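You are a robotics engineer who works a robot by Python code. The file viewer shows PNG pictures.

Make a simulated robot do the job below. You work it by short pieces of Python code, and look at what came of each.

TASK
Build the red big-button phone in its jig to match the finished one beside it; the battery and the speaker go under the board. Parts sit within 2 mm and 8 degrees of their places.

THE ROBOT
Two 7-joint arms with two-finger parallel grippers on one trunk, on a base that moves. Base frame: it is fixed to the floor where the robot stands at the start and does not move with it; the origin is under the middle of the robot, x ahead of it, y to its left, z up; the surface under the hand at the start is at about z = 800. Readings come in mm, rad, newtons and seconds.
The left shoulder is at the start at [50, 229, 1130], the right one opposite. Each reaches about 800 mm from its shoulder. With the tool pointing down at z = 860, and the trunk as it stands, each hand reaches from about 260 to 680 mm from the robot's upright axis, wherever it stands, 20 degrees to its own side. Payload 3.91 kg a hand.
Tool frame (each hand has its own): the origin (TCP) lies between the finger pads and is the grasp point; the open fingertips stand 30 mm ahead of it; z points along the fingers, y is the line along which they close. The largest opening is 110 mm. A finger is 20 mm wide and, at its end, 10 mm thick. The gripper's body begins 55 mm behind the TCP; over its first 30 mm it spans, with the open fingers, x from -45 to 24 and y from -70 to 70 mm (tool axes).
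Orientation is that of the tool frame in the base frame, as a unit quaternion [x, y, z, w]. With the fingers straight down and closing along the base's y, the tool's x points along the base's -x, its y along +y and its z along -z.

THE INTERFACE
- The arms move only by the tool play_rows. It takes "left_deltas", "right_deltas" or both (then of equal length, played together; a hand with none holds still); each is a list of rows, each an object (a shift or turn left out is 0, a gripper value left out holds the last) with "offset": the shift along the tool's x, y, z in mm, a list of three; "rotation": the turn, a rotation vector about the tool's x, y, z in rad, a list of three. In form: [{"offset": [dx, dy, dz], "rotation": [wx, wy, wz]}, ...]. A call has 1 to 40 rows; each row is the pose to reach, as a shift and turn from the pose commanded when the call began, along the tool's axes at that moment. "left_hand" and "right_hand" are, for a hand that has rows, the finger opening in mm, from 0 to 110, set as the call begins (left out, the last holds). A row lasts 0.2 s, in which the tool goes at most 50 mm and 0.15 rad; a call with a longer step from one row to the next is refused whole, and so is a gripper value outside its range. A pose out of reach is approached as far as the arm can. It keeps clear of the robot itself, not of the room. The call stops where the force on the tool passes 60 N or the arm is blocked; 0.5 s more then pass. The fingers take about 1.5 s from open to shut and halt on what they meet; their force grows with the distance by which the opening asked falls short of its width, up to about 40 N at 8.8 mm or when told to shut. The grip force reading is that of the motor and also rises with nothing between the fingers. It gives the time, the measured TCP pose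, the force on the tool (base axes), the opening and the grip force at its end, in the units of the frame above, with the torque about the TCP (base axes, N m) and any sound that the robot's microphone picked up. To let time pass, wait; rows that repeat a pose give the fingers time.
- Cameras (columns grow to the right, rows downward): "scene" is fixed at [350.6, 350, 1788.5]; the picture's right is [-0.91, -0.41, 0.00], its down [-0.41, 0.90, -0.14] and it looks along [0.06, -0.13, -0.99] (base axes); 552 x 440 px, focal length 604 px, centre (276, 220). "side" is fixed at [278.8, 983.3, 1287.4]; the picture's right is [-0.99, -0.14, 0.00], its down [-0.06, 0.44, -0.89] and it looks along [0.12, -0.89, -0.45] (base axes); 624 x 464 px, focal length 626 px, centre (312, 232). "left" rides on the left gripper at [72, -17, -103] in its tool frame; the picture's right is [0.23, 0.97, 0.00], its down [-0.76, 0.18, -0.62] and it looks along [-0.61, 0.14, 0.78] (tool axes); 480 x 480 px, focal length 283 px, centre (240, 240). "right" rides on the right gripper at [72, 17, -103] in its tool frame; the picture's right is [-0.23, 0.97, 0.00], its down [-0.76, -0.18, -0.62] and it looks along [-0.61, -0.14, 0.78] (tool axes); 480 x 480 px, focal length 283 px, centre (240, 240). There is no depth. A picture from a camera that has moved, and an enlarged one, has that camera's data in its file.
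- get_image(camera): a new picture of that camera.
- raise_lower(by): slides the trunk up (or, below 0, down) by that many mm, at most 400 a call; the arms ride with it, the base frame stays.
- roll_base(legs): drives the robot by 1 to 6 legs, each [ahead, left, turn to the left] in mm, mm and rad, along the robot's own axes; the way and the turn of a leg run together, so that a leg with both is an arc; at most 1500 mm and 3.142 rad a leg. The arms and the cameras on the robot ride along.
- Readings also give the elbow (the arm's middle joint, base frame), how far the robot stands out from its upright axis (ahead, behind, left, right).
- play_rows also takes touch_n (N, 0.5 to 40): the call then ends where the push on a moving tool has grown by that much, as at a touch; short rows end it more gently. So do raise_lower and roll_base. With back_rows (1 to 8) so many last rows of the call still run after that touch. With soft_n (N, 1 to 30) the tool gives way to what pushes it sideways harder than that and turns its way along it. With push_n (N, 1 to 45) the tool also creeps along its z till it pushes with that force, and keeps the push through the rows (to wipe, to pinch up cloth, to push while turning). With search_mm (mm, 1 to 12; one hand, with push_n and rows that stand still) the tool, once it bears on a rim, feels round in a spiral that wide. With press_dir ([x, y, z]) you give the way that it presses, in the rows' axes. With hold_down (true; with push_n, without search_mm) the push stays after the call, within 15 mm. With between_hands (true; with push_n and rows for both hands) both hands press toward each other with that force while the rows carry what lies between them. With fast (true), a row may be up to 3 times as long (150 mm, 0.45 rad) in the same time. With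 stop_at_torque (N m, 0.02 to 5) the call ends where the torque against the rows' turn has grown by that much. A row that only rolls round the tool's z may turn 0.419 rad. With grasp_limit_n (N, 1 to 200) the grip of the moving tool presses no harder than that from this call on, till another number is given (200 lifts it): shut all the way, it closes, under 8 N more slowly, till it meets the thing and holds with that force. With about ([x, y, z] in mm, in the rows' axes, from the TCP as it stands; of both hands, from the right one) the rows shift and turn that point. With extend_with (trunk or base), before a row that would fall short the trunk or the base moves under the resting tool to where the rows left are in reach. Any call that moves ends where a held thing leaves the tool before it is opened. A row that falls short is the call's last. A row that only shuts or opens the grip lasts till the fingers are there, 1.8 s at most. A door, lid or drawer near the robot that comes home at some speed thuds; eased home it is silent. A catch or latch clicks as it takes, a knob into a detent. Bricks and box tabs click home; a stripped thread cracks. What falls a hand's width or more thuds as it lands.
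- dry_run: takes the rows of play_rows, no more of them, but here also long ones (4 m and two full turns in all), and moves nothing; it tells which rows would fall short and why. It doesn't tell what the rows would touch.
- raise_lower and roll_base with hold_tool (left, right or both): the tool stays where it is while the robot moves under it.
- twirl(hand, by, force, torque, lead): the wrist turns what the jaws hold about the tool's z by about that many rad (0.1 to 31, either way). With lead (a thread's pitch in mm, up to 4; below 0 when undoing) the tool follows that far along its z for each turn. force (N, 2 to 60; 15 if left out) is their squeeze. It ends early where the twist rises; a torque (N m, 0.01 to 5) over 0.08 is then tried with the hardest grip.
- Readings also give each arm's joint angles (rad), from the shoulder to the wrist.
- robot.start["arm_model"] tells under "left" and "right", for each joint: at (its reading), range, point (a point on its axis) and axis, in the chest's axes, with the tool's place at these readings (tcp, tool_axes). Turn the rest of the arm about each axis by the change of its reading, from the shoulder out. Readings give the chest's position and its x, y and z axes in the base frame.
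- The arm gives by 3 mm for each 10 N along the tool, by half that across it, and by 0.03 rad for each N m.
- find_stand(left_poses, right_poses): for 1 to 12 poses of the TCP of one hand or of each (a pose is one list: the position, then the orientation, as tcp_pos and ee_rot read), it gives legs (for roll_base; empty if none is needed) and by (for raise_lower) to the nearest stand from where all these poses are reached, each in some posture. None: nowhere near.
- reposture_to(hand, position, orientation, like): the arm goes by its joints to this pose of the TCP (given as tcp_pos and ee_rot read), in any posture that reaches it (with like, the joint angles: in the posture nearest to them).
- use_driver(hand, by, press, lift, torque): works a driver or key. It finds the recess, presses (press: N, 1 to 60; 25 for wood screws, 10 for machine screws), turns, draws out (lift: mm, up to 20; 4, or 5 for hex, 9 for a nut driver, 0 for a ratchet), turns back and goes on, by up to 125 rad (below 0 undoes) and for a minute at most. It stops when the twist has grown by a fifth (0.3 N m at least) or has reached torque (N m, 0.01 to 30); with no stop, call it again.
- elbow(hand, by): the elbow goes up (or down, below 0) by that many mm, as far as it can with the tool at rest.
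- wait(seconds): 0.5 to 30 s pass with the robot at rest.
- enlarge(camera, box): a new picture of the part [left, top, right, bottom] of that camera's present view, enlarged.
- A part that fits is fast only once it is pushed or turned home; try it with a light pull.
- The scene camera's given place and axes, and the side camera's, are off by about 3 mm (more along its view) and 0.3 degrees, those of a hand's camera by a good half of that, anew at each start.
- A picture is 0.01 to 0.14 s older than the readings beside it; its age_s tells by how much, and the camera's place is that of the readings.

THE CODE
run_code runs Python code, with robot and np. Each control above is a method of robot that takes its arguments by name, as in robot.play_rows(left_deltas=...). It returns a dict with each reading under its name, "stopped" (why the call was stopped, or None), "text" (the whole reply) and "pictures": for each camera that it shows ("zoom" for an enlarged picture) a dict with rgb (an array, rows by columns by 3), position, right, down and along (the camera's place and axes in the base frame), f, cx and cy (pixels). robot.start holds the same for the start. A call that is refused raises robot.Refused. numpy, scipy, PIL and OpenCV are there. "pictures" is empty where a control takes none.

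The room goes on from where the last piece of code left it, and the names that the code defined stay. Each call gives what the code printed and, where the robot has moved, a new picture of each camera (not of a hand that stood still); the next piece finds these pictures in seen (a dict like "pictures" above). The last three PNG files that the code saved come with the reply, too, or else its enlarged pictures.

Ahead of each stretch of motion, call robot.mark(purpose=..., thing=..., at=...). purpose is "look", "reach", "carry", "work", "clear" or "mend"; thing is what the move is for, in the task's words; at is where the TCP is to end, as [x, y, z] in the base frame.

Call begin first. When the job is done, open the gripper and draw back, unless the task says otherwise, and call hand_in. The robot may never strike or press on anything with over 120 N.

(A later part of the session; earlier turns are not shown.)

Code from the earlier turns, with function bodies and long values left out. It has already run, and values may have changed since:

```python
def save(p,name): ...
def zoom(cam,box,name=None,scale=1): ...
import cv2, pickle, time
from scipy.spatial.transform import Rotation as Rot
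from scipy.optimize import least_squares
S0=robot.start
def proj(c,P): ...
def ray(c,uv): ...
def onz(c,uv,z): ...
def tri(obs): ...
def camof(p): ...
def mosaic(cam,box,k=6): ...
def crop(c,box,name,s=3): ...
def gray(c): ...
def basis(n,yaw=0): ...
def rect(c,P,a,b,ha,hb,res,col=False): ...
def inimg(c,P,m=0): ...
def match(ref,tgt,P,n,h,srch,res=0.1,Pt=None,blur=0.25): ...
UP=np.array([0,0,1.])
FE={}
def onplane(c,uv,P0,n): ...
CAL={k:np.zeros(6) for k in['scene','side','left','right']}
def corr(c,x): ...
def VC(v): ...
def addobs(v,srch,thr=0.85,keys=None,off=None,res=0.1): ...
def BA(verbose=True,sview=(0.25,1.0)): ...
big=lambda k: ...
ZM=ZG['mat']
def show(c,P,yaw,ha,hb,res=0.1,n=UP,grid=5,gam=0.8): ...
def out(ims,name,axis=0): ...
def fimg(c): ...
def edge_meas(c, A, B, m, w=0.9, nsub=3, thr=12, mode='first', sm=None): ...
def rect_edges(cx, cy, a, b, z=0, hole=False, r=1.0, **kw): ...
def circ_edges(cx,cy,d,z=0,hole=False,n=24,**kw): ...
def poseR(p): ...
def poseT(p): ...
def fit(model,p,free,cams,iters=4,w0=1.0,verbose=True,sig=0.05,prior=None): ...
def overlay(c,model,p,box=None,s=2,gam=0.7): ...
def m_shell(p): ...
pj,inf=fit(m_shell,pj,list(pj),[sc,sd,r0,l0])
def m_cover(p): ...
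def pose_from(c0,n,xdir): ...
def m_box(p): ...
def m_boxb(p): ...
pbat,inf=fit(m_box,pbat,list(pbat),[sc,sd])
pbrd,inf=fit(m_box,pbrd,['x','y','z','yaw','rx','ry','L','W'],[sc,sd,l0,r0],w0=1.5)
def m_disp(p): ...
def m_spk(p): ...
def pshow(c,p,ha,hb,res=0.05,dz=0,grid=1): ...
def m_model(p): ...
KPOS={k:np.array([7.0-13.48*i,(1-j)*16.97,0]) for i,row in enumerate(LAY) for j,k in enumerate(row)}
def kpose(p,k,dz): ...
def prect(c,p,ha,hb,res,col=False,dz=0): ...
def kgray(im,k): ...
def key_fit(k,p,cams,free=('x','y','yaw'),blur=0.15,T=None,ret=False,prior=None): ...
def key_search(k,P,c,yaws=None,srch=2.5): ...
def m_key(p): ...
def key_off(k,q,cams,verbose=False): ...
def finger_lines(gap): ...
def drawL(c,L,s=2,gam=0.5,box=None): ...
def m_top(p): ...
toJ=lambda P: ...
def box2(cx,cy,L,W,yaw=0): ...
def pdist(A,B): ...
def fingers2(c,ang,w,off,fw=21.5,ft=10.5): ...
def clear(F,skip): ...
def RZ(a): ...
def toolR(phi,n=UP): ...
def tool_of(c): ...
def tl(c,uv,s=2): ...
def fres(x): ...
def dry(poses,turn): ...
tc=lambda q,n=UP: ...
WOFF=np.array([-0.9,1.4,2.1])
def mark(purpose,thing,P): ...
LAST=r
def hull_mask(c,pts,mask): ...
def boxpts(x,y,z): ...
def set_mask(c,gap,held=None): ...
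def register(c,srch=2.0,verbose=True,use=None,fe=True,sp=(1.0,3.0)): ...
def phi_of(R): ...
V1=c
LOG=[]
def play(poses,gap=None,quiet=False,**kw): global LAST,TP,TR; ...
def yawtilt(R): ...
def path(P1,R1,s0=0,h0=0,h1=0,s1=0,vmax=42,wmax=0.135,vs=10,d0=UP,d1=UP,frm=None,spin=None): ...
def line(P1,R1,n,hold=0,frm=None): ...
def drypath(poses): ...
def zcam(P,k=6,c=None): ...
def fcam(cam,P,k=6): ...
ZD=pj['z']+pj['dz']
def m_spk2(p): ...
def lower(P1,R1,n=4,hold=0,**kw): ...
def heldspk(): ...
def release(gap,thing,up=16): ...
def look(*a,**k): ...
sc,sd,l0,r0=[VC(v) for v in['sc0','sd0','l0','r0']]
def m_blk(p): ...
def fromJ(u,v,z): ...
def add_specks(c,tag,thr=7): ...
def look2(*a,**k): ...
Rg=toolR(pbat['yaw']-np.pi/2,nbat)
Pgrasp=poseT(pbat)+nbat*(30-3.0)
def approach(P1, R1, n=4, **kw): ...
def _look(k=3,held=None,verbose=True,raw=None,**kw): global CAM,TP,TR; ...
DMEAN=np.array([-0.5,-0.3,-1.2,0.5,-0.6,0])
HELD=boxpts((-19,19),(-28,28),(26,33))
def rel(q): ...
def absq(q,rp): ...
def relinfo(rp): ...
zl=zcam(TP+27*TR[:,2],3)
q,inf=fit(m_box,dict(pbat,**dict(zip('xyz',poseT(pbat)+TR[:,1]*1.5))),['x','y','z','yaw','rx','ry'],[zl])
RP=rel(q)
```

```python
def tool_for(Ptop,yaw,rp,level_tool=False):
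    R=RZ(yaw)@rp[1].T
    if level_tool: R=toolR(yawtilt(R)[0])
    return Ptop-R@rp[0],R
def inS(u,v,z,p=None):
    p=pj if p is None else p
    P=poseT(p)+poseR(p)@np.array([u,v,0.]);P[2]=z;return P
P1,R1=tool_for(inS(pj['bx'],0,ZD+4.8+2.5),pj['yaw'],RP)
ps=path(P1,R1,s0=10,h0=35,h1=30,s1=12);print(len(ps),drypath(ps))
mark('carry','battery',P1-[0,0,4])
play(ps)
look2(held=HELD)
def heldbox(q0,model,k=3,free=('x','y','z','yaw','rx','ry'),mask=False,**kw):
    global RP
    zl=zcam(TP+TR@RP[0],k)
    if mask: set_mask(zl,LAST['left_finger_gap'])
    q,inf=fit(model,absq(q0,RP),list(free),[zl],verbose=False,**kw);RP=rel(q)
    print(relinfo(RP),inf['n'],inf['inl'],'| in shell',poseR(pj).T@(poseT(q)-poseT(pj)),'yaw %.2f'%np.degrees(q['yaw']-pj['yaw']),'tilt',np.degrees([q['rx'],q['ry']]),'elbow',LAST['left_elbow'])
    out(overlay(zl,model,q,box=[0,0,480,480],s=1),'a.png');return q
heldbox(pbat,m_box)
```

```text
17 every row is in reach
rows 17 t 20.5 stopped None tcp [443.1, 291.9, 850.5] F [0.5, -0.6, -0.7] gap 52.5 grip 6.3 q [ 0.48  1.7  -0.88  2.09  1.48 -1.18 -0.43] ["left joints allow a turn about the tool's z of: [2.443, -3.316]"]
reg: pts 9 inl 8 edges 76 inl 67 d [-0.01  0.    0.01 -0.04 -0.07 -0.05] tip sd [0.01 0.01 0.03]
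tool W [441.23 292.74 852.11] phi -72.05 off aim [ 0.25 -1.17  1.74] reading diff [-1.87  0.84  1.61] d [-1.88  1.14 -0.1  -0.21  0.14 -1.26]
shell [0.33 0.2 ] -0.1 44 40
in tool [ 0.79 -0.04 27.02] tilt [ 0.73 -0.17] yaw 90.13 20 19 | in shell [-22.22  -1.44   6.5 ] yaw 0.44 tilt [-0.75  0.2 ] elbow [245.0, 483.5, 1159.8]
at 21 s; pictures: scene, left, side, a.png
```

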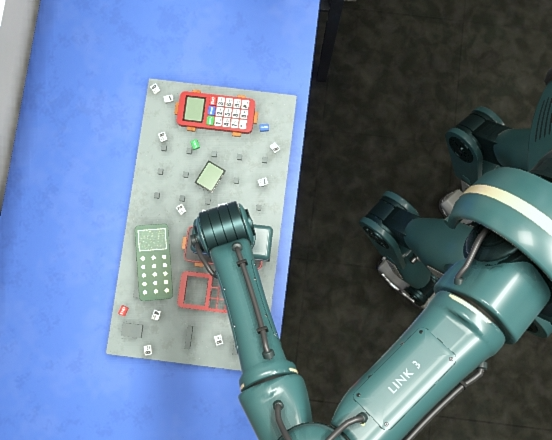

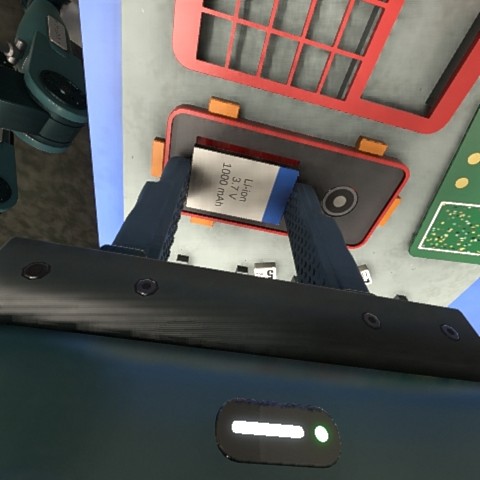

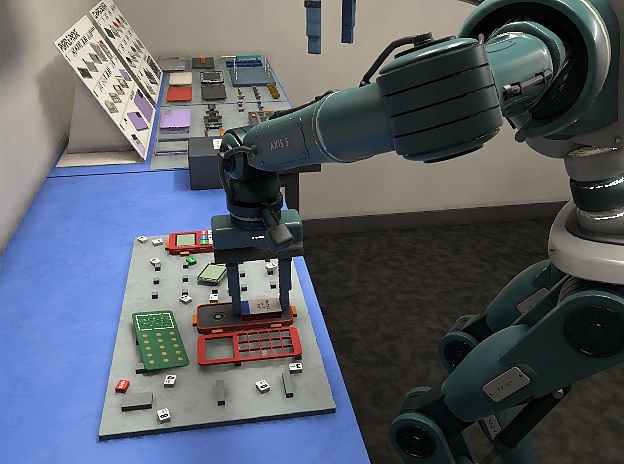

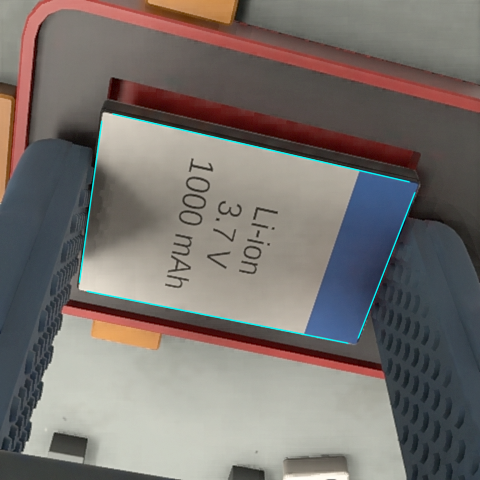

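```python
AM=S0['arm_model']['left'];Q0=np.array(AM['at']);AP=np.array(AM['point']);AX=np.array(AM['axis']);AX=AX/np.linalg.norm(AX,axis=1,keepdims=True)
RCH=RZ(-0.378);PCH=np.array([-0.4,-0.3,1130.3])+WOFF
def fk(q):
    R=np.eye(3);t=np.zeros(3);ax=[];pt=[]
    for i in range(7):
        ax.append(R@AX[i]);pt.append(R@AP[i]+t)
        Ri=Rot.from_rotvec(AX[i]*(q[i]-Q0[i])).as_matrix();t=t+R@(AP[i]-Ri@AP[i]);R=R@Ri
    p=R@np.array(AM['tcp'])+t;ax=np.array(ax);pt=np.array(pt)
    J=np.vstack([RCH@np.cross(ax,p-pt).T,RCH@ax.T])
    return RCH@p+PCH,RCH@R@np.array(AM['tool_axes']).T,J
def cmd_hist(eps=np.zeros(3),c0=np.zeros(6)):
    E=Rot.from_rotvec(eps).as_matrix()
    p,R=LOG[0]['frm'];p=p+c0[:3];R=Rot.from_rotvec(c0[3:]).as_matrix()@R@E;H=[]
    for k,e in enumerate(LOG):
        (p0,R0),(p1,R1)=e['frm'],e['to'];p=p+R@(R0.T@(p1-p0));R=R@R0.T@R1
        pt,Rt=LOG[k+1]['frm'] if k+1<len(LOG) else (TP,TR)
        H.append((pt-p,Rot.from_matrix(Rt@E@R.T).as_rotvec(),p.copy(),R.copy()))
    return H
H=cmd_hist();qp=np.array([0.265,1.943,-0.127,1.991,1.958,-1.562,0.346])
for e,h in zip(LOG,H):
    q=np.array(e['r']['left_joint angles']);print(e['n'],h[0],(h[1]*1e3).round(1),'dq',((q-qp)*1e3).round(0),'fk',fk(q)[0]-(h[2]+h[0]));qp=q
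```

```text
10 [-0.04 -0.23  0.25] [0.6 0.3 1.3] dq [-1361.   588.   741.  -125.  -127.   712.   621.] fk [ 0.92 -0.43  0.96]
3 [-0.04 -0.22  0.25] [0.6 0.3 1.3] dq [-25.   8.  -8.  -7. -18.  24.  10.] fk [-0.15 -0.35  0.53]
3 [-0.22 -0.05  0.02] [1.9 0.1 3.4] dq [ 0.  0.  0.  0. -1.  0.  0.] fk [ 0.16 -0.49  0.76]
11 [-1.02 -0.68 -0.27] [ 0.3 -0.7  3.9] dq [  753. -1038.  -489.    10.  -376.  -525.  -679.] fk [ 0.24 -0.01 -0.92]
4 [-0.15 -0.12  0.69] [ 0.3 -1.5  4.2] dq [-14.  37. -23.  -7.  23.  45.   2.] fk [ 0.11 -0.2  -1.46]
3 [-0.53  0.18  0.69] [-0.3 -1.9  4.8] dq [ -4. -18.  14.   4. -16. -15.   0.] fk [ 0.36  0.12 -1.53]
4 [-0.11 -0.31 -0.12] [-0.3 -2.8  4.7] dq [ -8. -50.  96.  15. -21. -96.  -7.] fk [ 0.9  -0.31 -0.69]
9 [-1.1  -0.77 -0.27] [ 4.5 -0.9 -4.6] dq [ 1438.  -641.  -975. -1073.  -179.  -510.   231.] fk [ 0.63 -0.76 -0.22]
4 [-0.66  1.05 -0.61] [ 0.6 -3.3 -4.8] dq [-32.   5.  10.   7.   8.  26.   1.] fk [ 0.28 -0.89 -1.14]
2 [-0.51  0.79 -0.7 ] [ 0.8 -3.9 -5.2] dq [0. 0. 0. 0. 0. 0. 0.] fk [ 0.13 -0.63 -1.05]
17 [-0.12  0.55  0.36] [-8.1  0.4  4.1] dq [-534.  866. -115. 1274.  233.  719. -953.] fk [ 0.07 -0.24 -0.22]
at 21 s; pictures: none, as the robot has not moved
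```

```python
def fit_fric(skip=(1,),verbose=True):
    qs=np.array([[0.265,1.943,-0.127,1.991,1.958,-1.562,0.346]]+[e['r']['left_joint angles'] for e in LOG])
    S=[];s=np.zeros(7)
    for k in range(len(LOG)):
        dq=qs[k+1]-qs[k];s=np.where(abs(dq)>0.0025,np.sign(dq),s);S.append(s.copy())
    Js=[fk(q)[2] for q in qs[1:]]
    def res(x,raw=False):
        H=cmd_hist(x[7:10]*1e-3,np.concatenate([x[10:13],x[13:16]*1e-3]));o=[]
        for k,h in enumerate(H):
            e=np.concatenate([h[0],h[1]])-Js[k]@(-x[:7]*1e-3*S[k]);e[3:]*=1e3
            if raw: o.append(e)
            elif k not in skip: o.append(e/[.2,.2,.2,1,1,1]*(1 if LOG[k]['n']<6 else 0.4))
        return np.array(o) if raw else np.concatenate(o+[x[:7]/5,x[7:10]/3,x[10:13]/1,x[13:16]/4])
    s=least_squares(res,np.zeros(16));print(s.x);print(res(s.x,True))
    return s.x
xf=fit_fric()
```

```text
[ 0.67  0.47  0.1   0.56  1.69  0.39  3.57  1.32  5.12 -2.83  0.15 -0.21  0.09  0.23 -1.71  0.72]
[[-0.04 -0.34  0.23  0.6   0.86  2.98]
 [-0.02 -0.27  0.18  0.76  0.94  3.  ]
 [-0.19 -0.1  -0.05  2.09  0.69  5.09]
 [-0.2  -0.75 -0.2   0.89 -0.11 -1.16]
 [ 0.37 -0.19  0.54 -0.58  1.47  0.65]
 [-0.02  0.23  0.42  0.71 -0.21 -0.33]
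 [ 0.37 -0.22 -0.39  0.79 -1.1  -0.21]
 [-0.47 -1.21  0.33  4.65  0.64 -1.71]
 [-0.28  0.41 -0.25 -2.1  -1.3  -2.  ]
 [-0.13  0.15 -0.34 -1.88 -1.91 -2.34]
 [ 0.    0.5   0.08 -5.43  1.23  0.15]]
at 21 s; pictures: none, as the robot has not moved
```

```python
P1,R1=tool_for(inS(pj['bx'],0,ZD+4.8+0.8),pj['yaw'],RP)
lower(P1,R1,4)
look2(held=HELD);heldbox(pbat,m_box);
```

```text
rows 4 t 21.6 stopped None tcp [441.4, 292.1, 847.1] F [-0.3, -0.5, -0.3] gap 52.5 grip 6.7 q [ 0.47  1.7  -0.88  2.09  1.46 -1.18 -0.42] ["left joints allow a turn about the tool's z of: [2.443, -3.316]"]
reg: pts 8 inl 8 edges 76 inl 68 d [-0.01  0.01  0.01 -0.05 -0.06 -0.  ] tip sd [0.01 0.01 0.03]
tool W [439.82 294.13 848.37] phi -72.54 off aim [-1.15  0.29 -0.4 ] reading diff [-1.58  2.03  1.27] d [-2.13  0.06  0.86 -1.32  0.04 -0.74]
shell [0.35 0.2 ] -0.12 41 36
in tool [ 0.79 -0.05 27.03] tilt [ 0.72 -0.21] yaw 90.11 20 20 | in shell [-22.95   0.59   2.76] yaw -0.02 tilt [-0.03 -0.06] elbow [245.0, 482.7, 1155.5]
at 22 s; pictures: scene, left, side, a.png
```

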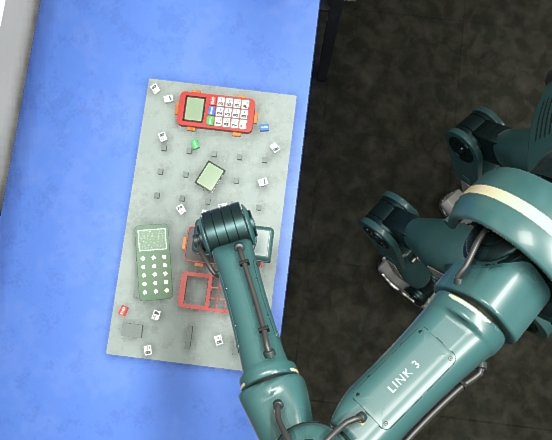

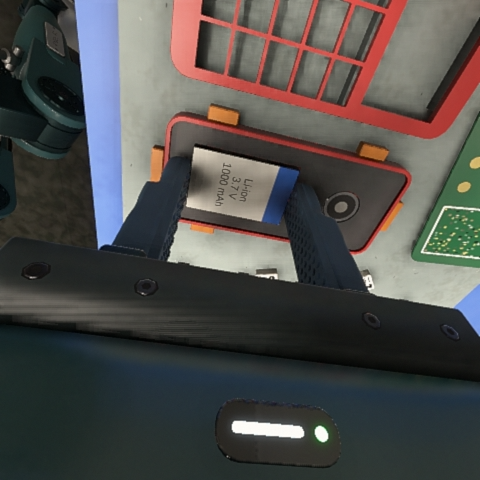

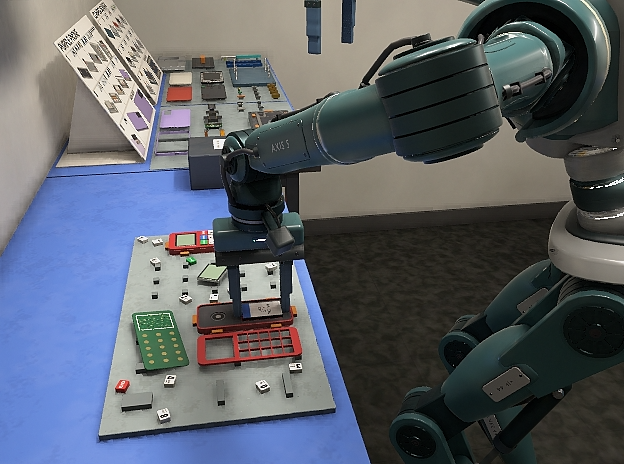

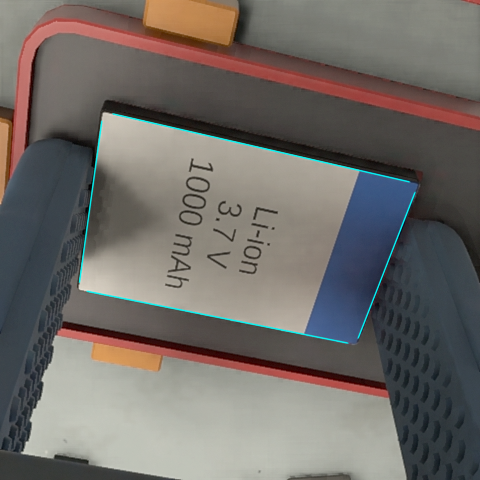

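```python
P1=inS(pj['bx'],0,ZD+4.8-0.3)-TR@RP[0]
lower(P1,TR,3)
look2(held=HELD);heldbox(pbat,m_box);
```

```text
rows 3 t 22.5 stopped None tcp [443.7, 291.4, 846.0] F [1.1, -0.8, 0.0] gap 52.5 grip 6.6 q [ 0.47  1.69 -0.88  2.09  1.46 -1.18 -0.42] ["left joints allow a turn about the tool's z of: [2.443, -3.316]"]
reg: pts 9 inl 9 edges 73 inl 67 d [-0.01  0.    0.   -0.03 -0.04 -0.  ] tip sd [0.01 0.01 0.03]
tool W [441.67 293.39 848.01] phi -72.54 off aim [ 0.7  -0.49  0.33] reading diff [-2.03  1.99  2.01] d [-2.33  0.54 -0.69  0.6  -0.83 -0.9 ]
shell [0.34 0.2 ] -0.12 40 37
in tool [ 0.8  -0.05 27.01] tilt [ 0.71 -0.23] yaw 90.11 20 20 | in shell [-21.41  -0.68   2.42] yaw -0.00 tilt [-0.04 -0.07] elbow [249.2, 480.7, 1156.8]
at 23 s; pictures: scene, side, a.png
```

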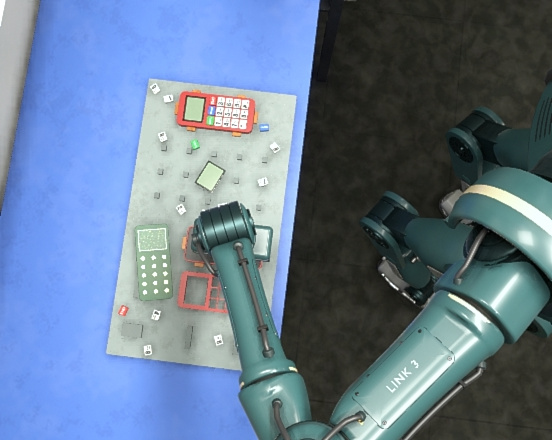

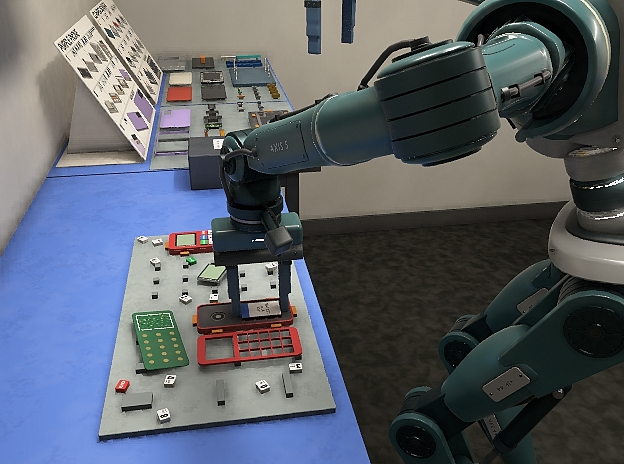

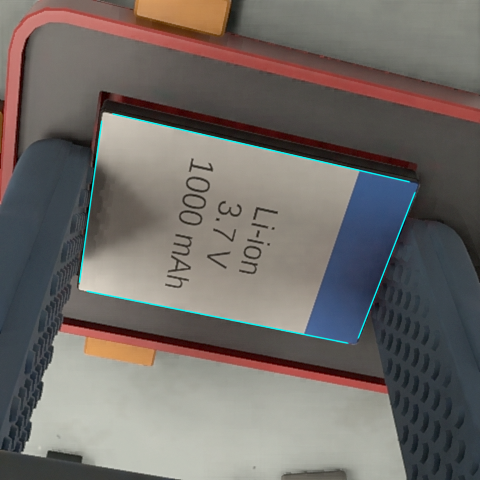

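```python
Pfull=inS(pj['bx'],0,ZD+4.8-1.0)-TR@RP[0]
P1=TP+(Pfull-TP)*[0.7,0.7,1]
play([(TP+(P1-TP)*t,TR) for t in(0.2,0.4,0.6,0.8,1,1)])
look2(held=HELD);heldbox(pbat,m_box);
np.set_printoptions(precision=3)
for e in LOG: print(np.array(e['r']['right_joint angles']),e['r']['right_tcp_pos'],e['r']['chest position'],np.array(e['r']['left_joint angles']))
np.set_printoptions(precision=2)
```

```text
rows 6 t 23.8 stopped None tcp [441.8, 292.6, 845.6] F [-0.1, 0.2, -0.5] gap 52.5 grip 6.3 q [ 0.47  1.7  -0.88  2.09  1.46 -1.18 -0.42] ["left joints allow a turn about the tool's z of: [2.443, -3.316]"]
reg: pts 9 inl 8 edges 76 inl 71 d [-0.01  0.    0.01 -0.05 -0.06 -0.04] tip sd [0.01 0.01 0.03]
tool W [440.41 293.81 848.1 ] phi -72.56 off aim [-0.77  0.07  1.14] reading diff [-1.39  1.21  2.5 ] d [-2.46  0.84  0.44 -0.85  1.19  0.93]
shell [0.34 0.2 ] -0.12 41 37
in tool [ 0.8  -0.05 27.01] tilt [ 0.69 -0.21] yaw 90.10 20 20 | in shell [-22.48   0.1    2.51] yaw -0.02 tilt [-0.03 -0.05] elbow [248.7, 481.3, 1155.3]
[ 1.763  0.103 -1.23   1.456 -1.41   1.944 -1.724] [397.4, -126.6, 1117.9] [-0.2, 0.8, 1129.7] [-1.096  2.531  0.614  1.866  1.831 -0.85   0.967]
[ 1.763  0.103 -1.23   1.456 -1.41   1.944 -1.724] [397.4, -126.6, 1117.8] [-0.2, 0.7, 1129.7] [-1.121  2.539  0.606  1.859  1.813 -0.826  0.977]
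[ 1.763  0.103 -1.23   1.456 -1.41   1.944 -1.724] [397.4, -126.7, 1117.8] [-0.2, 0.7, 1129.7] [-1.121  2.539  0.606  1.859  1.812 -0.826  0.977]
[ 1.759  0.103 -1.232  1.459 -1.412  1.943 -1.723] [397.4, -126.8, 1117.9] [-0.2, -0.8, 1130.8] [-0.368  1.501  0.117  1.869  1.436 -1.351  0.298]
[ 1.759  0.103 -1.232  1.461 -1.414  1.941 -1.723] [397.4, -126.8, 1118.0] [-0.5, -1.3, 1130.8] [-0.382  1.538  0.094  1.862  1.459 -1.306  0.3  ]
[ 1.758  0.103 -1.232  1.461 -1.414  1.941 -1.723] [397.3, -126.7, 1117.9] [-0.6, -1.1, 1130.8] [-0.386  1.52   0.108  1.866  1.443 -1.321  0.3  ]
[ 1.759  0.103 -1.232  1.461 -1.414  1.941 -1.723] [397.4, -126.6, 1117.9] [-0.5, -1.0, 1130.7] [-0.394  1.47   0.204  1.881  1.422 -1.417  0.293]
[ 1.759  0.103 -1.232  1.459 -1.412  1.943 -1.723] [397.3, -126.6, 1117.8] [-0.3, -1.5, 1131.2] [ 1.044  0.829 -0.771  0.808  1.243 -1.927  0.524]
[ 1.759  0.103 -1.232  1.459 -1.412  1.943 -1.723] [397.4, -126.7, 1117.8] [-0.3, -1.5, 1131.2] [ 1.012  0.834 -0.761  0.815  1.251 -1.901  0.525]
[ 1.759  0.103 -1.232  1.459 -1.412  1.943 -1.723] [397.4, -126.6, 1117.8] [-0.3, -1.5, 1131.2] [ 1.012  0.834 -0.761  0.815  1.251 -1.901  0.525]
[ 1.761  0.103 -1.232  1.457 -1.412  1.943 -1.724] [397.4, -126.6, 1117.8] [-0.3, -1.5, 1130.7] [ 0.478  1.7   -0.876  2.089  1.484 -1.182 -0.428]
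[ 1.761  0.103 -1.232  1.457 -1.412  1.943 -1.724] [397.4, -126.6, 1117.8] [-0.2, -1.5, 1130.7] [ 0.469  1.698 -0.881  2.094  1.461 -1.176 -0.422]
[ 1.761  0.103 -1.232  1.457 -1.412  1.943 -1.724] [397.4, -126.6, 1117.8] [-0.3, -1.5, 1130.7] [ 0.471  1.689 -0.878  2.087  1.459 -1.183 -0.424]
[ 1.761  0.103 -1.232  1.457 -1.412  1.943 -1.724] [397.4, -126.7, 1117.8] [-0.3, -1.5, 1130.7] [ 0.469  1.695 -0.88   2.093  1.461 -1.178 -0.422]
at 24 s; pictures: scene, side, a.png
```

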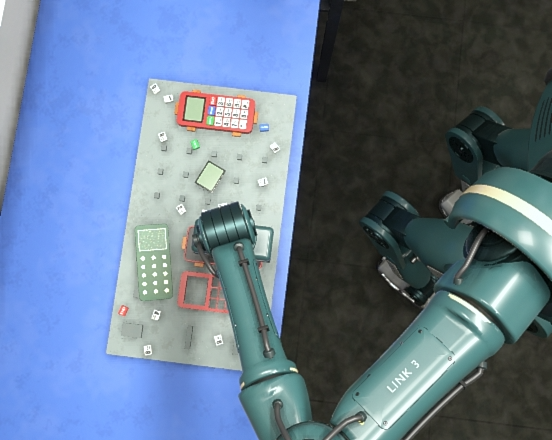

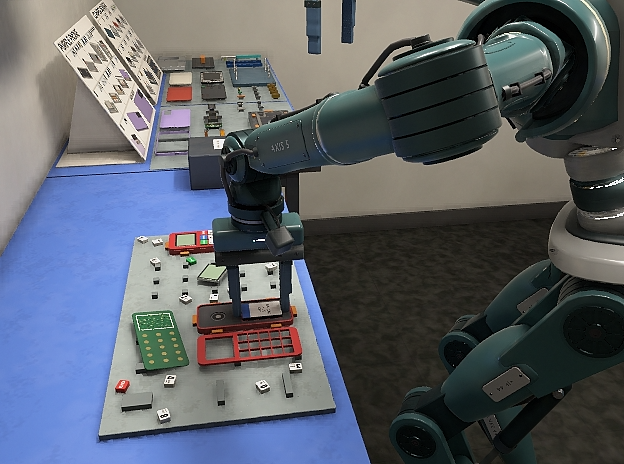

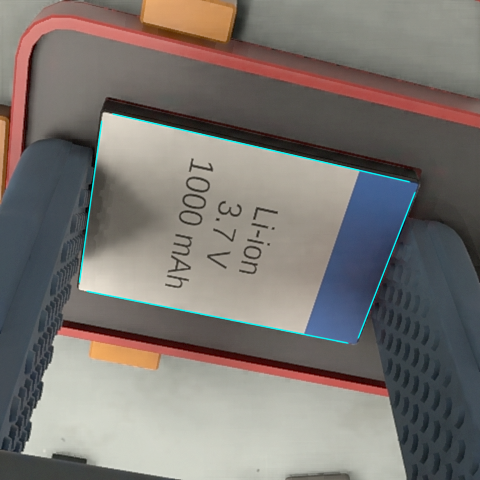

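```python
H=cmd_hist();qs=np.array([[0.265,1.943,-0.127,1.991,1.958,-1.562,0.346]]+[e['r']['left_joint angles'] for e in LOG])
Wt=np.array([1,1,1,200,200,200.])
for k,e in enumerate(LOG):
    if e['n']>6: continue
    J=fk(qs[k+1])[2];nv=np.linalg.svd(J*Wt[:,None])[2][-1];nv*=np.sign(nv[1]);Jp=np.linalg.pinv(J*Wt[:,None])*Wt
    (p0,R0),(p1,R1)=e['frm'],e['to'];dx=np.concatenate([p1-p0,Rot.from_matrix(R1@R0.T).as_rotvec()])
    pt,Rt=LOG[k+1]['frm'] if k+1<len(LOG) else (TP,TR);da=np.concatenate([pt-p0,Rot.from_matrix(Rt@R0.T).as_rotvec()])
    dq=qs[k+1]-qs[k]
    print(k,'cmd',dx[:3],(dx[3:]*1e3).round(1),'act',da[:3],(da[3:]*1e3).round(1),'F',e['r']['left_force'])
    print('    dq cmd',(Jp@dx*1e3).round(1),'dq err',(Jp@(da-dx)*1e3).round(1),'null',round(nv@dq*1e3,1),nv, 'J dq',(J@dq)[:3])
```

```text
1 cmd [  0.04   0.23 -10.55] [-0.6 -0.3 -1.3] act [  0.04   0.23 -10.55] [-0.6 -0.3 -1.3] F [0.2, -0.1, -0.7]
    dq cmd [-25.4   8.5  -6.6 -10.9 -16.8  21.5   7.5] dq err [0. 0. 0. 0. 0. 0. 0.] null 0.9 [ 0.32  0.38 -0.55  0.    0.45  0.47 -0.16] J dq [ -1.22   0.35 -10.97]
2 cmd [0. 0. 0.] [0. 0. 0.] act [-0.17  0.17 -0.23] [ 1.3 -0.2  2.1] F [0.8, -0.8, 0.0]
    dq cmd [0. 0. 0. 0. 0. 0. 0.] dq err [ 0.   1.  -0.9  0.5 -0.8  0.1  3.5] null -0.5 [ 0.32  0.38 -0.55  0.    0.45  0.47 -0.16] J dq [ 0.14  0.03 -0.  ]
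4 cmd [-0.    0.62 -3.35] [ 1.6  0.8 -0.5] act [ 0.86  1.18 -2.38] [ 1.6  0.1 -0.3] F [0.0, 0.0, -0.9]
    dq cmd [  2.3  28.7 -34.7  -4.5  16.6  37.5   2.4] dq err [ 1.1 -0.2  2.5 -2.6  1.2 -2.6 -2.7] null 23.5 [-0.74  0.26  0.54  0.    0.18  0.26  0.03] J dq [ 0.73  1.15 -2.89]
5 cmd [-0.88 -0.55 -0.86] [0. 0. 0.] act [-1.27 -0.25 -0.86] [-0.6 -0.5  0.6] F [0.1, 1.0, 1.9]
    dq cmd [-2.5 -4.1  2.2  3.3 -4.6 -1.3  2.7] dq err [ -6.4 -15.4  17.7   1.4 -10.5 -14.3  -2.1] null -5.7 [-0.71  0.33  0.45  0.    0.23  0.34  0.05] J dq [-1.02  0.15 -0.91]
6 cmd [ 0.  0. 16.] [0. 0. 0.] act [ 0.45 -0.49 15.19] [ 0.  -0.8 -0. ] F [-1.5, -0.4, 0.5]
    dq cmd [-10.4 -36.8  87.7  14.1  -9.4 -84.6  -7. ] dq err [  3.8   8.6 -12.5  -1.2   4.3  11.2   2.5] null -9.6 [-0.71  0.34  0.44  0.    0.24  0.36  0.05] J dq [ 0.32  0.89 16.29]
8 cmd [ -2.95  -0.24 -10.64] [-4.8 -1.9  9.3] act [ -2.52   1.53 -10.98] [-8.7 -4.2  9. ] F [1.0, -0.1, -0.1]
    dq cmd [-29.3   4.    7.1  11.    9.4  23.6   9. ] dq err [-0.4  2.1  1.4 -4.4  1.1  3.3 -7.6] null -3.5 [ 0.24  0.17 -0.73  0.    0.57  0.23  0.08] J dq [ -2.99   1.46 -11.8 ]
9 cmd [0. 0. 0.] [0. 0. 0.] act [ 0.15 -0.26 -0.09] [ 0.2 -0.6 -0.3] F [-0.4, 0.3, -0.2]
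    dq cmd [0. 0. 0. 0. 0. 0. 0.] dq err [ 0.2 -0.6 -0.2 -0.1 -0.5  0.6  0.1] null 0.0 [ 0.24  0.17 -0.73  0.    0.57  0.23  0.08] J dq [0. 0. 0.]
11 cmd [-0.26  1.1  -3.34] [13.  -3.5 -7.7] act [-1.41  1.39 -3.74] [12.  -3.9 -8.7] F [-0.3, -0.5, -0.3]
    dq cmd [ -5.5  -6.8  -2.8   1.2 -22.8  -2.8   5.2] dq err [-1.5  4.4 -3.4  3.5  0.2  6.7 -0.3] null 2.6 [-0.74  0.08  0.66 -0.    0.06  0.12  0.01] J dq [-1.32  1.22 -3.85]
12 cmd [ 1.15 -0.26 -0.7 ] [0. 0. 0.] act [ 1.85 -0.74 -0.36] [-0.4  0.   0.1] F [1.1, -0.8, 0.0]
    dq cmd [ 0.1 -5.4  1.4 -4.6 -1.9 -2.9 -0.9] dq err [ 1.2 -2.8  2.2 -1.7  0.4 -3.5 -0.2] null -1.1 [-0.74  0.07  0.66 -0.    0.06  0.12  0.01] J dq [ 1.98 -0.75 -0.49]
13 cmd [-0.49  0.34 -1.05] [0. 0. 0.] act [-1.26  0.42  0.09] [-0.  -0.1 -0.3] F [-0.1, 0.2, -0.5]
    dq cmd [-1.8  0.7 -2.7  0.2 -1.8  4.2  0.3] dq err [0.8 4.5 0.1 4.  2.6 0.6 0.2] null 1.4 [-0.74  0.08  0.66 -0.    0.06  0.12  0.01] J dq [-1.87  0.06  0.19]
at 24 s; pictures: none, as the robot has not moved
```

```python
P1=TP+poseR(pj)@np.array([0.35,-0.05,0])
play([(P1,TR)])
look2(held=HELD);heldbox(pbat,m_box);print(LAST['left_joint angles'])
```

```text
rows 1 t 24.2 stopped None tcp [443.0, 292.9, 846.0] F [-0.3, 0.7, 0.6] gap 52.5 grip 6.3 q [ 0.47  1.69 -0.88  2.09  1.46 -1.18 -0.42] ["left joints allow a turn about the tool's z of: [2.443, -3.316]"]
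reg: pts 9 inl 8 edges 75 inl 70 d [-0.01  0.    0.01 -0.04 -0.05 -0.04] tip sd [0.01 0.01 0.03]
tool W [440.45 293.94 847.26] phi -72.55 off aim [-0.3   0.08 -0.84] reading diff [-2.55  1.04  1.26] d [-2.27  0.88  0.41 -0.45  0.21 -0.03]
shell [0.33 0.2 ] -0.12 40 37
in tool [ 0.8  -0.05 27.02] tilt [ 0.7  -0.23] yaw 90.10 20 20 | in shell [-22.37   0.21   1.66] yaw -0.01 tilt [-0.01 -0.11] elbow [246.0, 479.2, 1156.1]
[0.469, 1.693, -0.881, 2.091, 1.457, -1.176, -0.422]
at 24 s; pictures: scene, side, a.png
```

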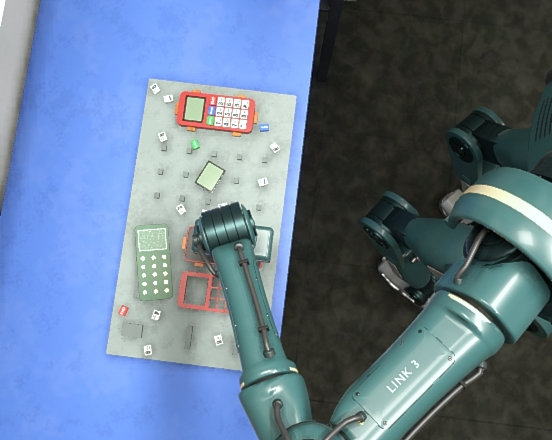

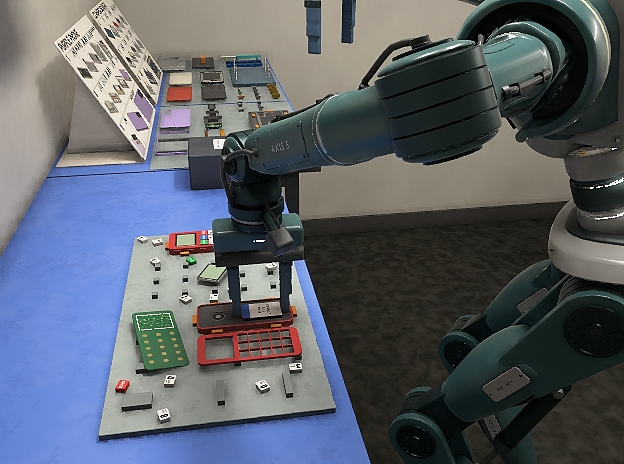

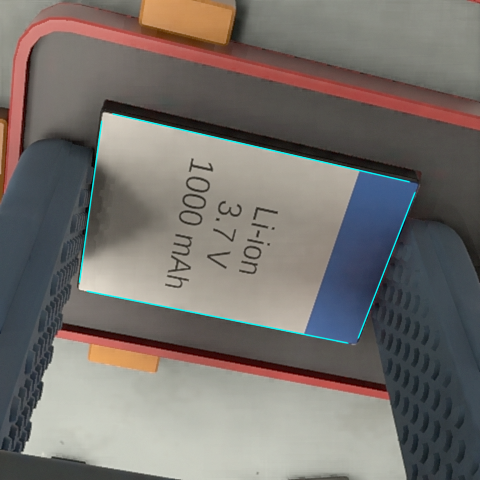

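```python
release(55.7,'battery')
look2()
q0=dict(pbat,**pose_from(inS(pj['bx'],0,ZD),UP,poseR(pj)[:,0]))
q,inf=fit(m_box,q0,['x','y','z','yaw','rx','ry'],[CAM]);print('in shell',poseR(pj).T@(poseT(q)-poseT(pj)),'deck',pj['dz'])
zl=zcam(poseT(q0),2.5);out(overlay(zl,m_box,q,box=[0,0,480,480],s=1),'a.png')
```

```text
rows 4 t 25.4 stopped None tcp [442.7, 291.5, 860.2] F [0.1, 0.5, -0.5] gap 55.8 grip 0.1 q [ 0.49  1.71 -0.85  2.1   1.49 -1.22 -0.42] ["left joints allow a turn about the tool's z of: [2.443, -3.316]"]
reg: pts 14 inl 14 edges 79 inl 73 d [-0.   -0.01  0.    0.07 -0.03 -0.02] tip sd [0.01 0.01 0.03]
tool W [441.29 293.25 861.78] phi -72.54 off aim [ 0.83 -0.69 -1.48] reading diff [-1.41  1.75  1.58] d [-0.72  0.06 -0.56 -2.18  2.63 -1.75]
shell [0.32 0.23] -0.08 57 52
{'x': 440.6, 'y': 295.34, 'z': 816.17, 'yaw': 17.38, 'rx': -0.31, 'ry': 0.0, 'L': 52.0, 'W': 33.02} n 20 inl 20 med 0.004 [(20, 20)]
in shell [-21.7    0.39  -2.42] deck -2.4346242863046856
at 25 s; pictures: scene, left, side, a.png
```

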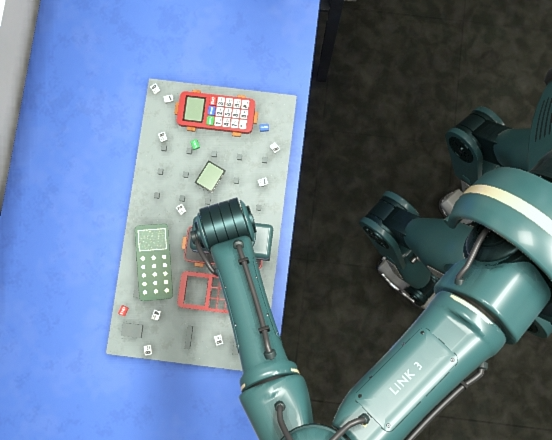

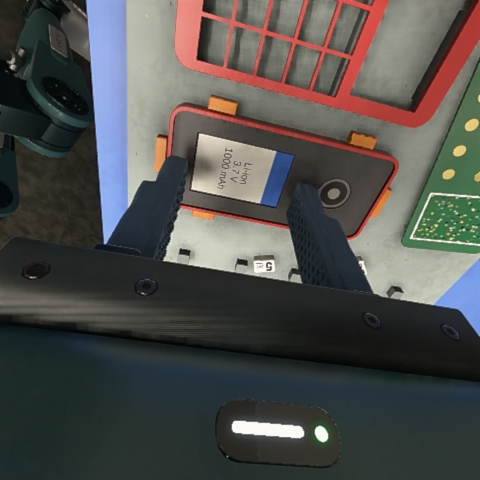

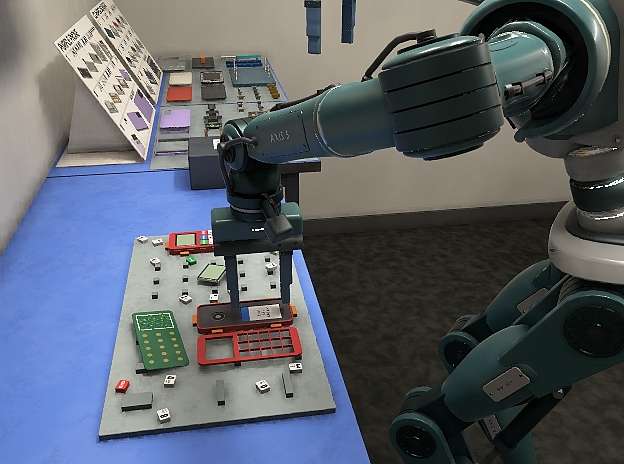

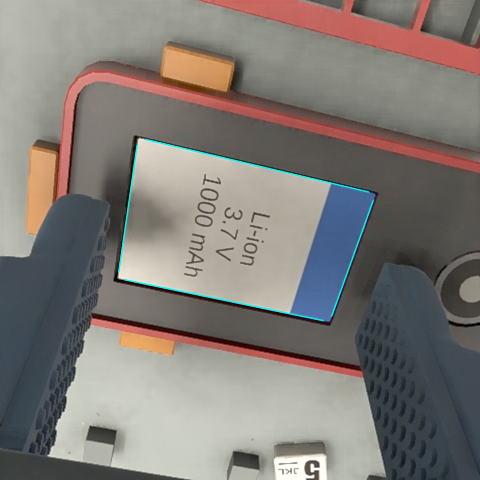

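```python
def m_board(p):
    E=rect_edges(p['fx'],0,p['fL'],p['fW'],0,r=1.5,nsub=4,w=0.55,mode='near')
    for k,v in KPOS.items(): E+=circ_edges(v[0],v[1],p['pd'],0,n=6,mode='max')
    return E
Rb=poseR(pbrd);Tb=poseT(pbrd)+Rb@np.array([0.1,0.44,0.06])
pbrd.update(x=Tb[0],y=Tb[1],z=Tb[2],fx=36,fL=34,fW=45,pd=6.3)
im=pshow(V1,pbrd,64,30,0.12,grid=2)
for w in(1,1): pbrd,inf=fit(m_board,pbrd,['x','y','z','yaw','rx','ry','fx','fL','fW','pd'],[sc,sd,l0,V1])
q,inf=fit(lambda p:rect_edges(p['ox'],p['oy'],p['L'],p['W'],-0.5,r=8,nsub=5,mode='last',only='sil'),dict(pbrd,ox=0,oy=0,L=121,W=53),['ox','oy','L','W'],[sc,sd,l0,V1])
out([im,pshow(sd,pbrd,64,30,0.12,grid=2)],'a.png')
```

```text
{'x': 555.12, 'y': 369.17, 'z': 816.92, 'yaw': -60.3, 'rx': 2.75, 'ry': -8.6, 'L': 120.06, 'W': 52.15, 'r': 8.0, 'fx': 35.96, 'fL': 34.09, 'fW': 44.05, 'pd': 5.96} n 423 inl 420 med 0.021 [(106, 103), (106, 106), (105, 105), (106, 106)]
{'x': 555.12, 'y': 369.17, 'z': 816.92, 'yaw': -60.3, 'rx': 2.75, 'ry': -8.6, 'L': 120.06, 'W': 52.15, 'r': 8.0, 'fx': 35.96, 'fL': 34.09, 'fW': 44.05, 'pd': 5.96} n 423 inl 420 med 0.021 [(106, 103), (106, 106), (105, 105), (106, 106)]
{'x': 555.12, 'y': 369.17, 'z': 816.92, 'yaw': -60.3, 'rx': 2.75, 'ry': -8.6, 'L': 121.05, 'W': 53.1, 'r': 8.0, 'fx': 35.96, 'fL': 34.09, 'fW': 44.05, 'pd': 5.96, 'ox': 0.02, 'oy': 0.01} n 48 inl 44 med 0.027 [(15, 14), (10, 7), (8, 8), (15, 15)]
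at 25 s; pictures: a.png
```

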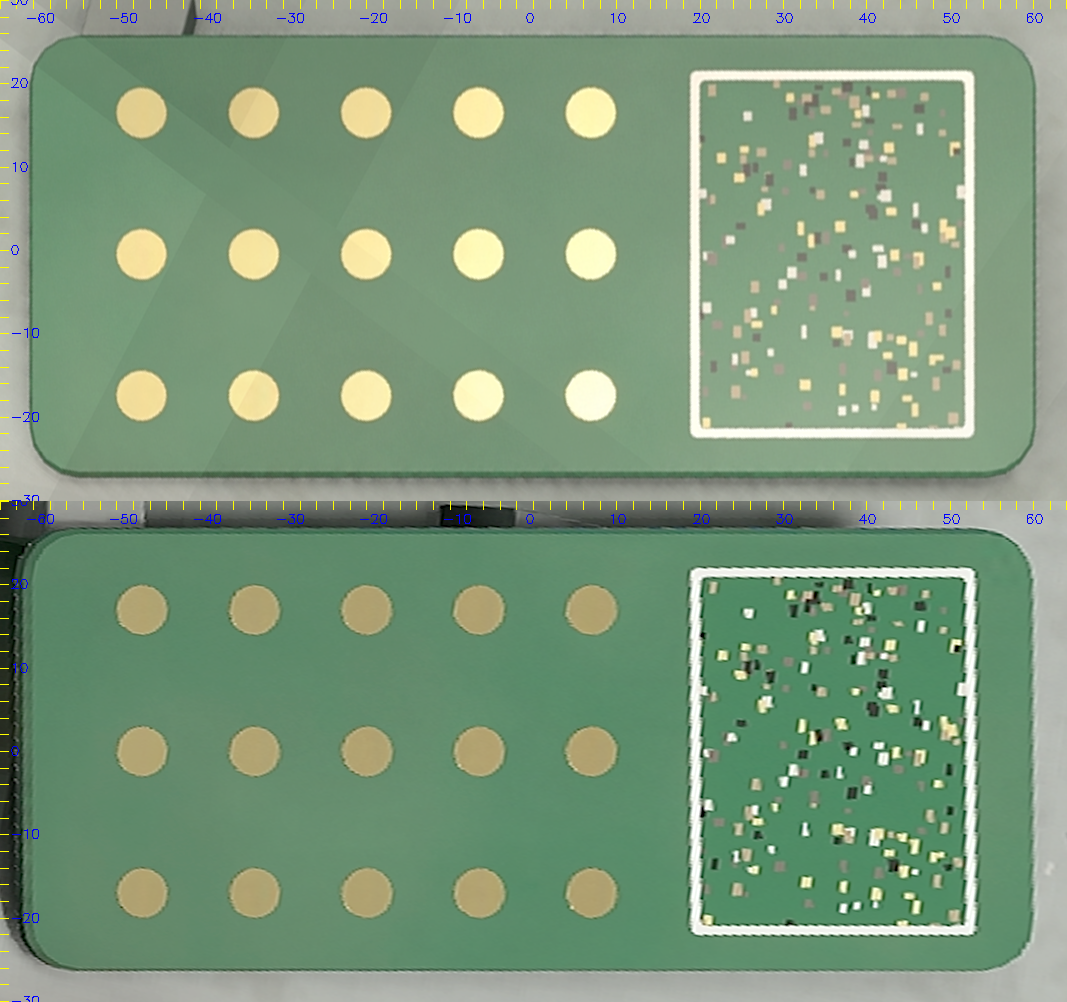

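```python
Rb=poseR(pbrd);nbrd=Rb[:,2]
Rg=toolR(pbrd['yaw'],nbrd);Pgrasp=poseT(pbrd)+Rb[:,0]*22+nbrd*(30-2.0)
tips=boxpts((-10,10),(-29,-37,-39.5),(30,))@Rg.T+Pgrasp;print(tips[:,2]-ZM)
ps=path(Pgrasp+nbrd*9,Rg,h0=20,h1=25,s1=10,d1=nbrd);print(len(ps),drypath(ps))
mark('reach','board',Pgrasp)
play(ps,gap=59)
look()
print('err in tool',TR.T@(Pgrasp+nbrd*9-TP),'rot',np.degrees(Rot.from_matrix(TR.T@Rg).as_rotvec()))
zl=zcam(Pgrasp-nbrd*28,3);out(drawL(zl,finger_lines(60.4)@Rg.T+Pgrasp,1),'a.png')
```

```text
[ 1.91  0.68  0.3   1.26  0.03 -0.35]
7 every row is in reach
rows 7 t 27.1 stopped None tcp [561.4, 348.1, 853.3] F [-0.5, -0.1, -0.3] gap 58.6 grip 0.1 q [ 0.53  1.51 -0.76  1.68  1.37 -1.24 -0.49] ["left joints allow a turn about the tool's z of: [2.443, -3.491]"]
reg: pts 23 inl 20 edges 23 inl 21 d [-0.01  0.02 -0.   -0.14 -0.06 -0.06] tip sd [0.01 0.01 0.03]
tool W [559.61 349.75 856.04] phi -60.55 off aim [-0.83  1.48  1.86] reading diff [-1.79  1.65  2.74] d [-0.36  0.28 -0.33 -2.86 -0.28  0.82]
err in tool [-1.63 -0.3   1.89] rot [ 0.03  0.12 -0.24]
at 27 s; pictures: scene, left, side, a.png
```

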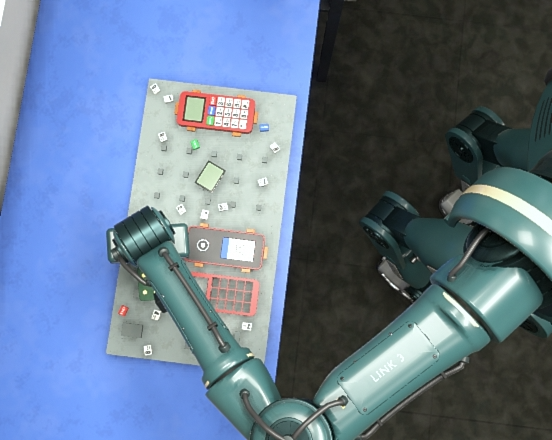

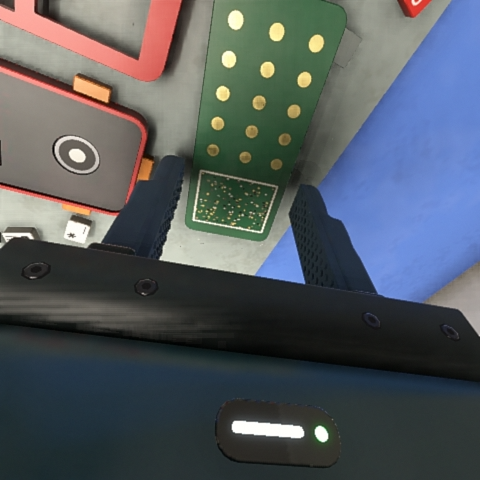

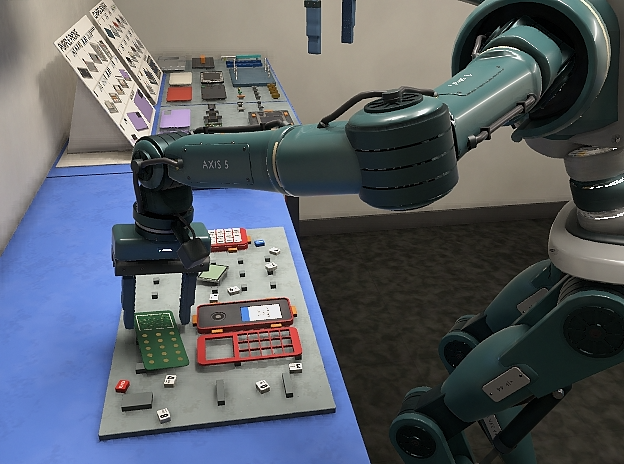

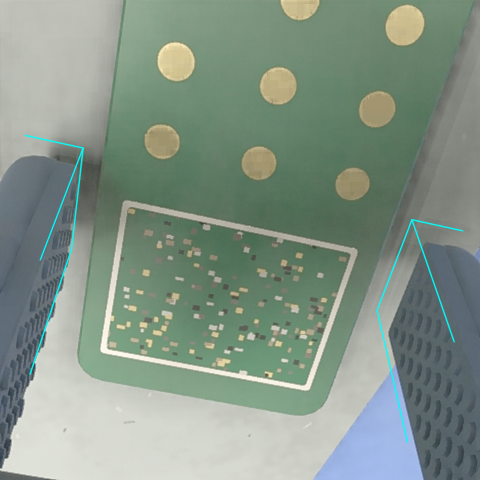

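```python
def approach(P1,R1,n=4,hold=0,**kw):
    P0,Ra=TP.copy(),TR.copy();rv=Rot.from_matrix(Ra.T@R1).as_rotvec();z=R1[:,2];d=P1-P0;da=z*(d@z);dl=d-da;o=[]
    for i in range(1,n+1):
        t=i/n;f=3*t*t-2*t**3;g=min(1,2*t)
        o.append((P0+dl*g+da*f,Ra@Rot.from_rotvec(rv*g).as_matrix()))
    return play(o+[o[-1]]*hold,**kw)
d=TR.T@(Pgrasp-TP);d[0]=0
approach(TP+TR@d,TR,4,hold=1)
look()
RP=rel(pbrd);print(relinfo(RP),LAST['left_elbow'])
zs=fcam('side',Pgrasp-nbrd*28);out(drawL(zs,finger_lines(60.4)@TR.T+TP,2,box=[112,132,512,332]),'a.png')
```

```text
rows 5 t 28.2 stopped None tcp [563.4, 348.4, 844.0] F [0.7, 0.4, 1.9] gap 58.7 grip 0.1 q [ 0.52  1.49 -0.77  1.66  1.35 -1.23 -0.49] ["left joints allow a turn about the tool's z of: [2.443, -3.491]"]
reg: pts 18 inl 18 edges 24 inl 20 d [-0.03  0.02 -0.01 -0.11 -0.22 -0.14] tip sd [0.01 0.01 0.04]
tool W [561.67 349.35 846.06] phi -60.56 off aim [ 0.68 -0.76  0.82] reading diff [-1.73  0.95  2.06] d [-1.21  1.48 -0.27 -0.85 -1.12 -1.61]
in tool [21.48 -0.49 28.69] tilt [-0.14  0.11] yaw 179.75 [272.6, 470.3, 1104.2]
at 28 s; pictures: scene, left, side, a.png
```

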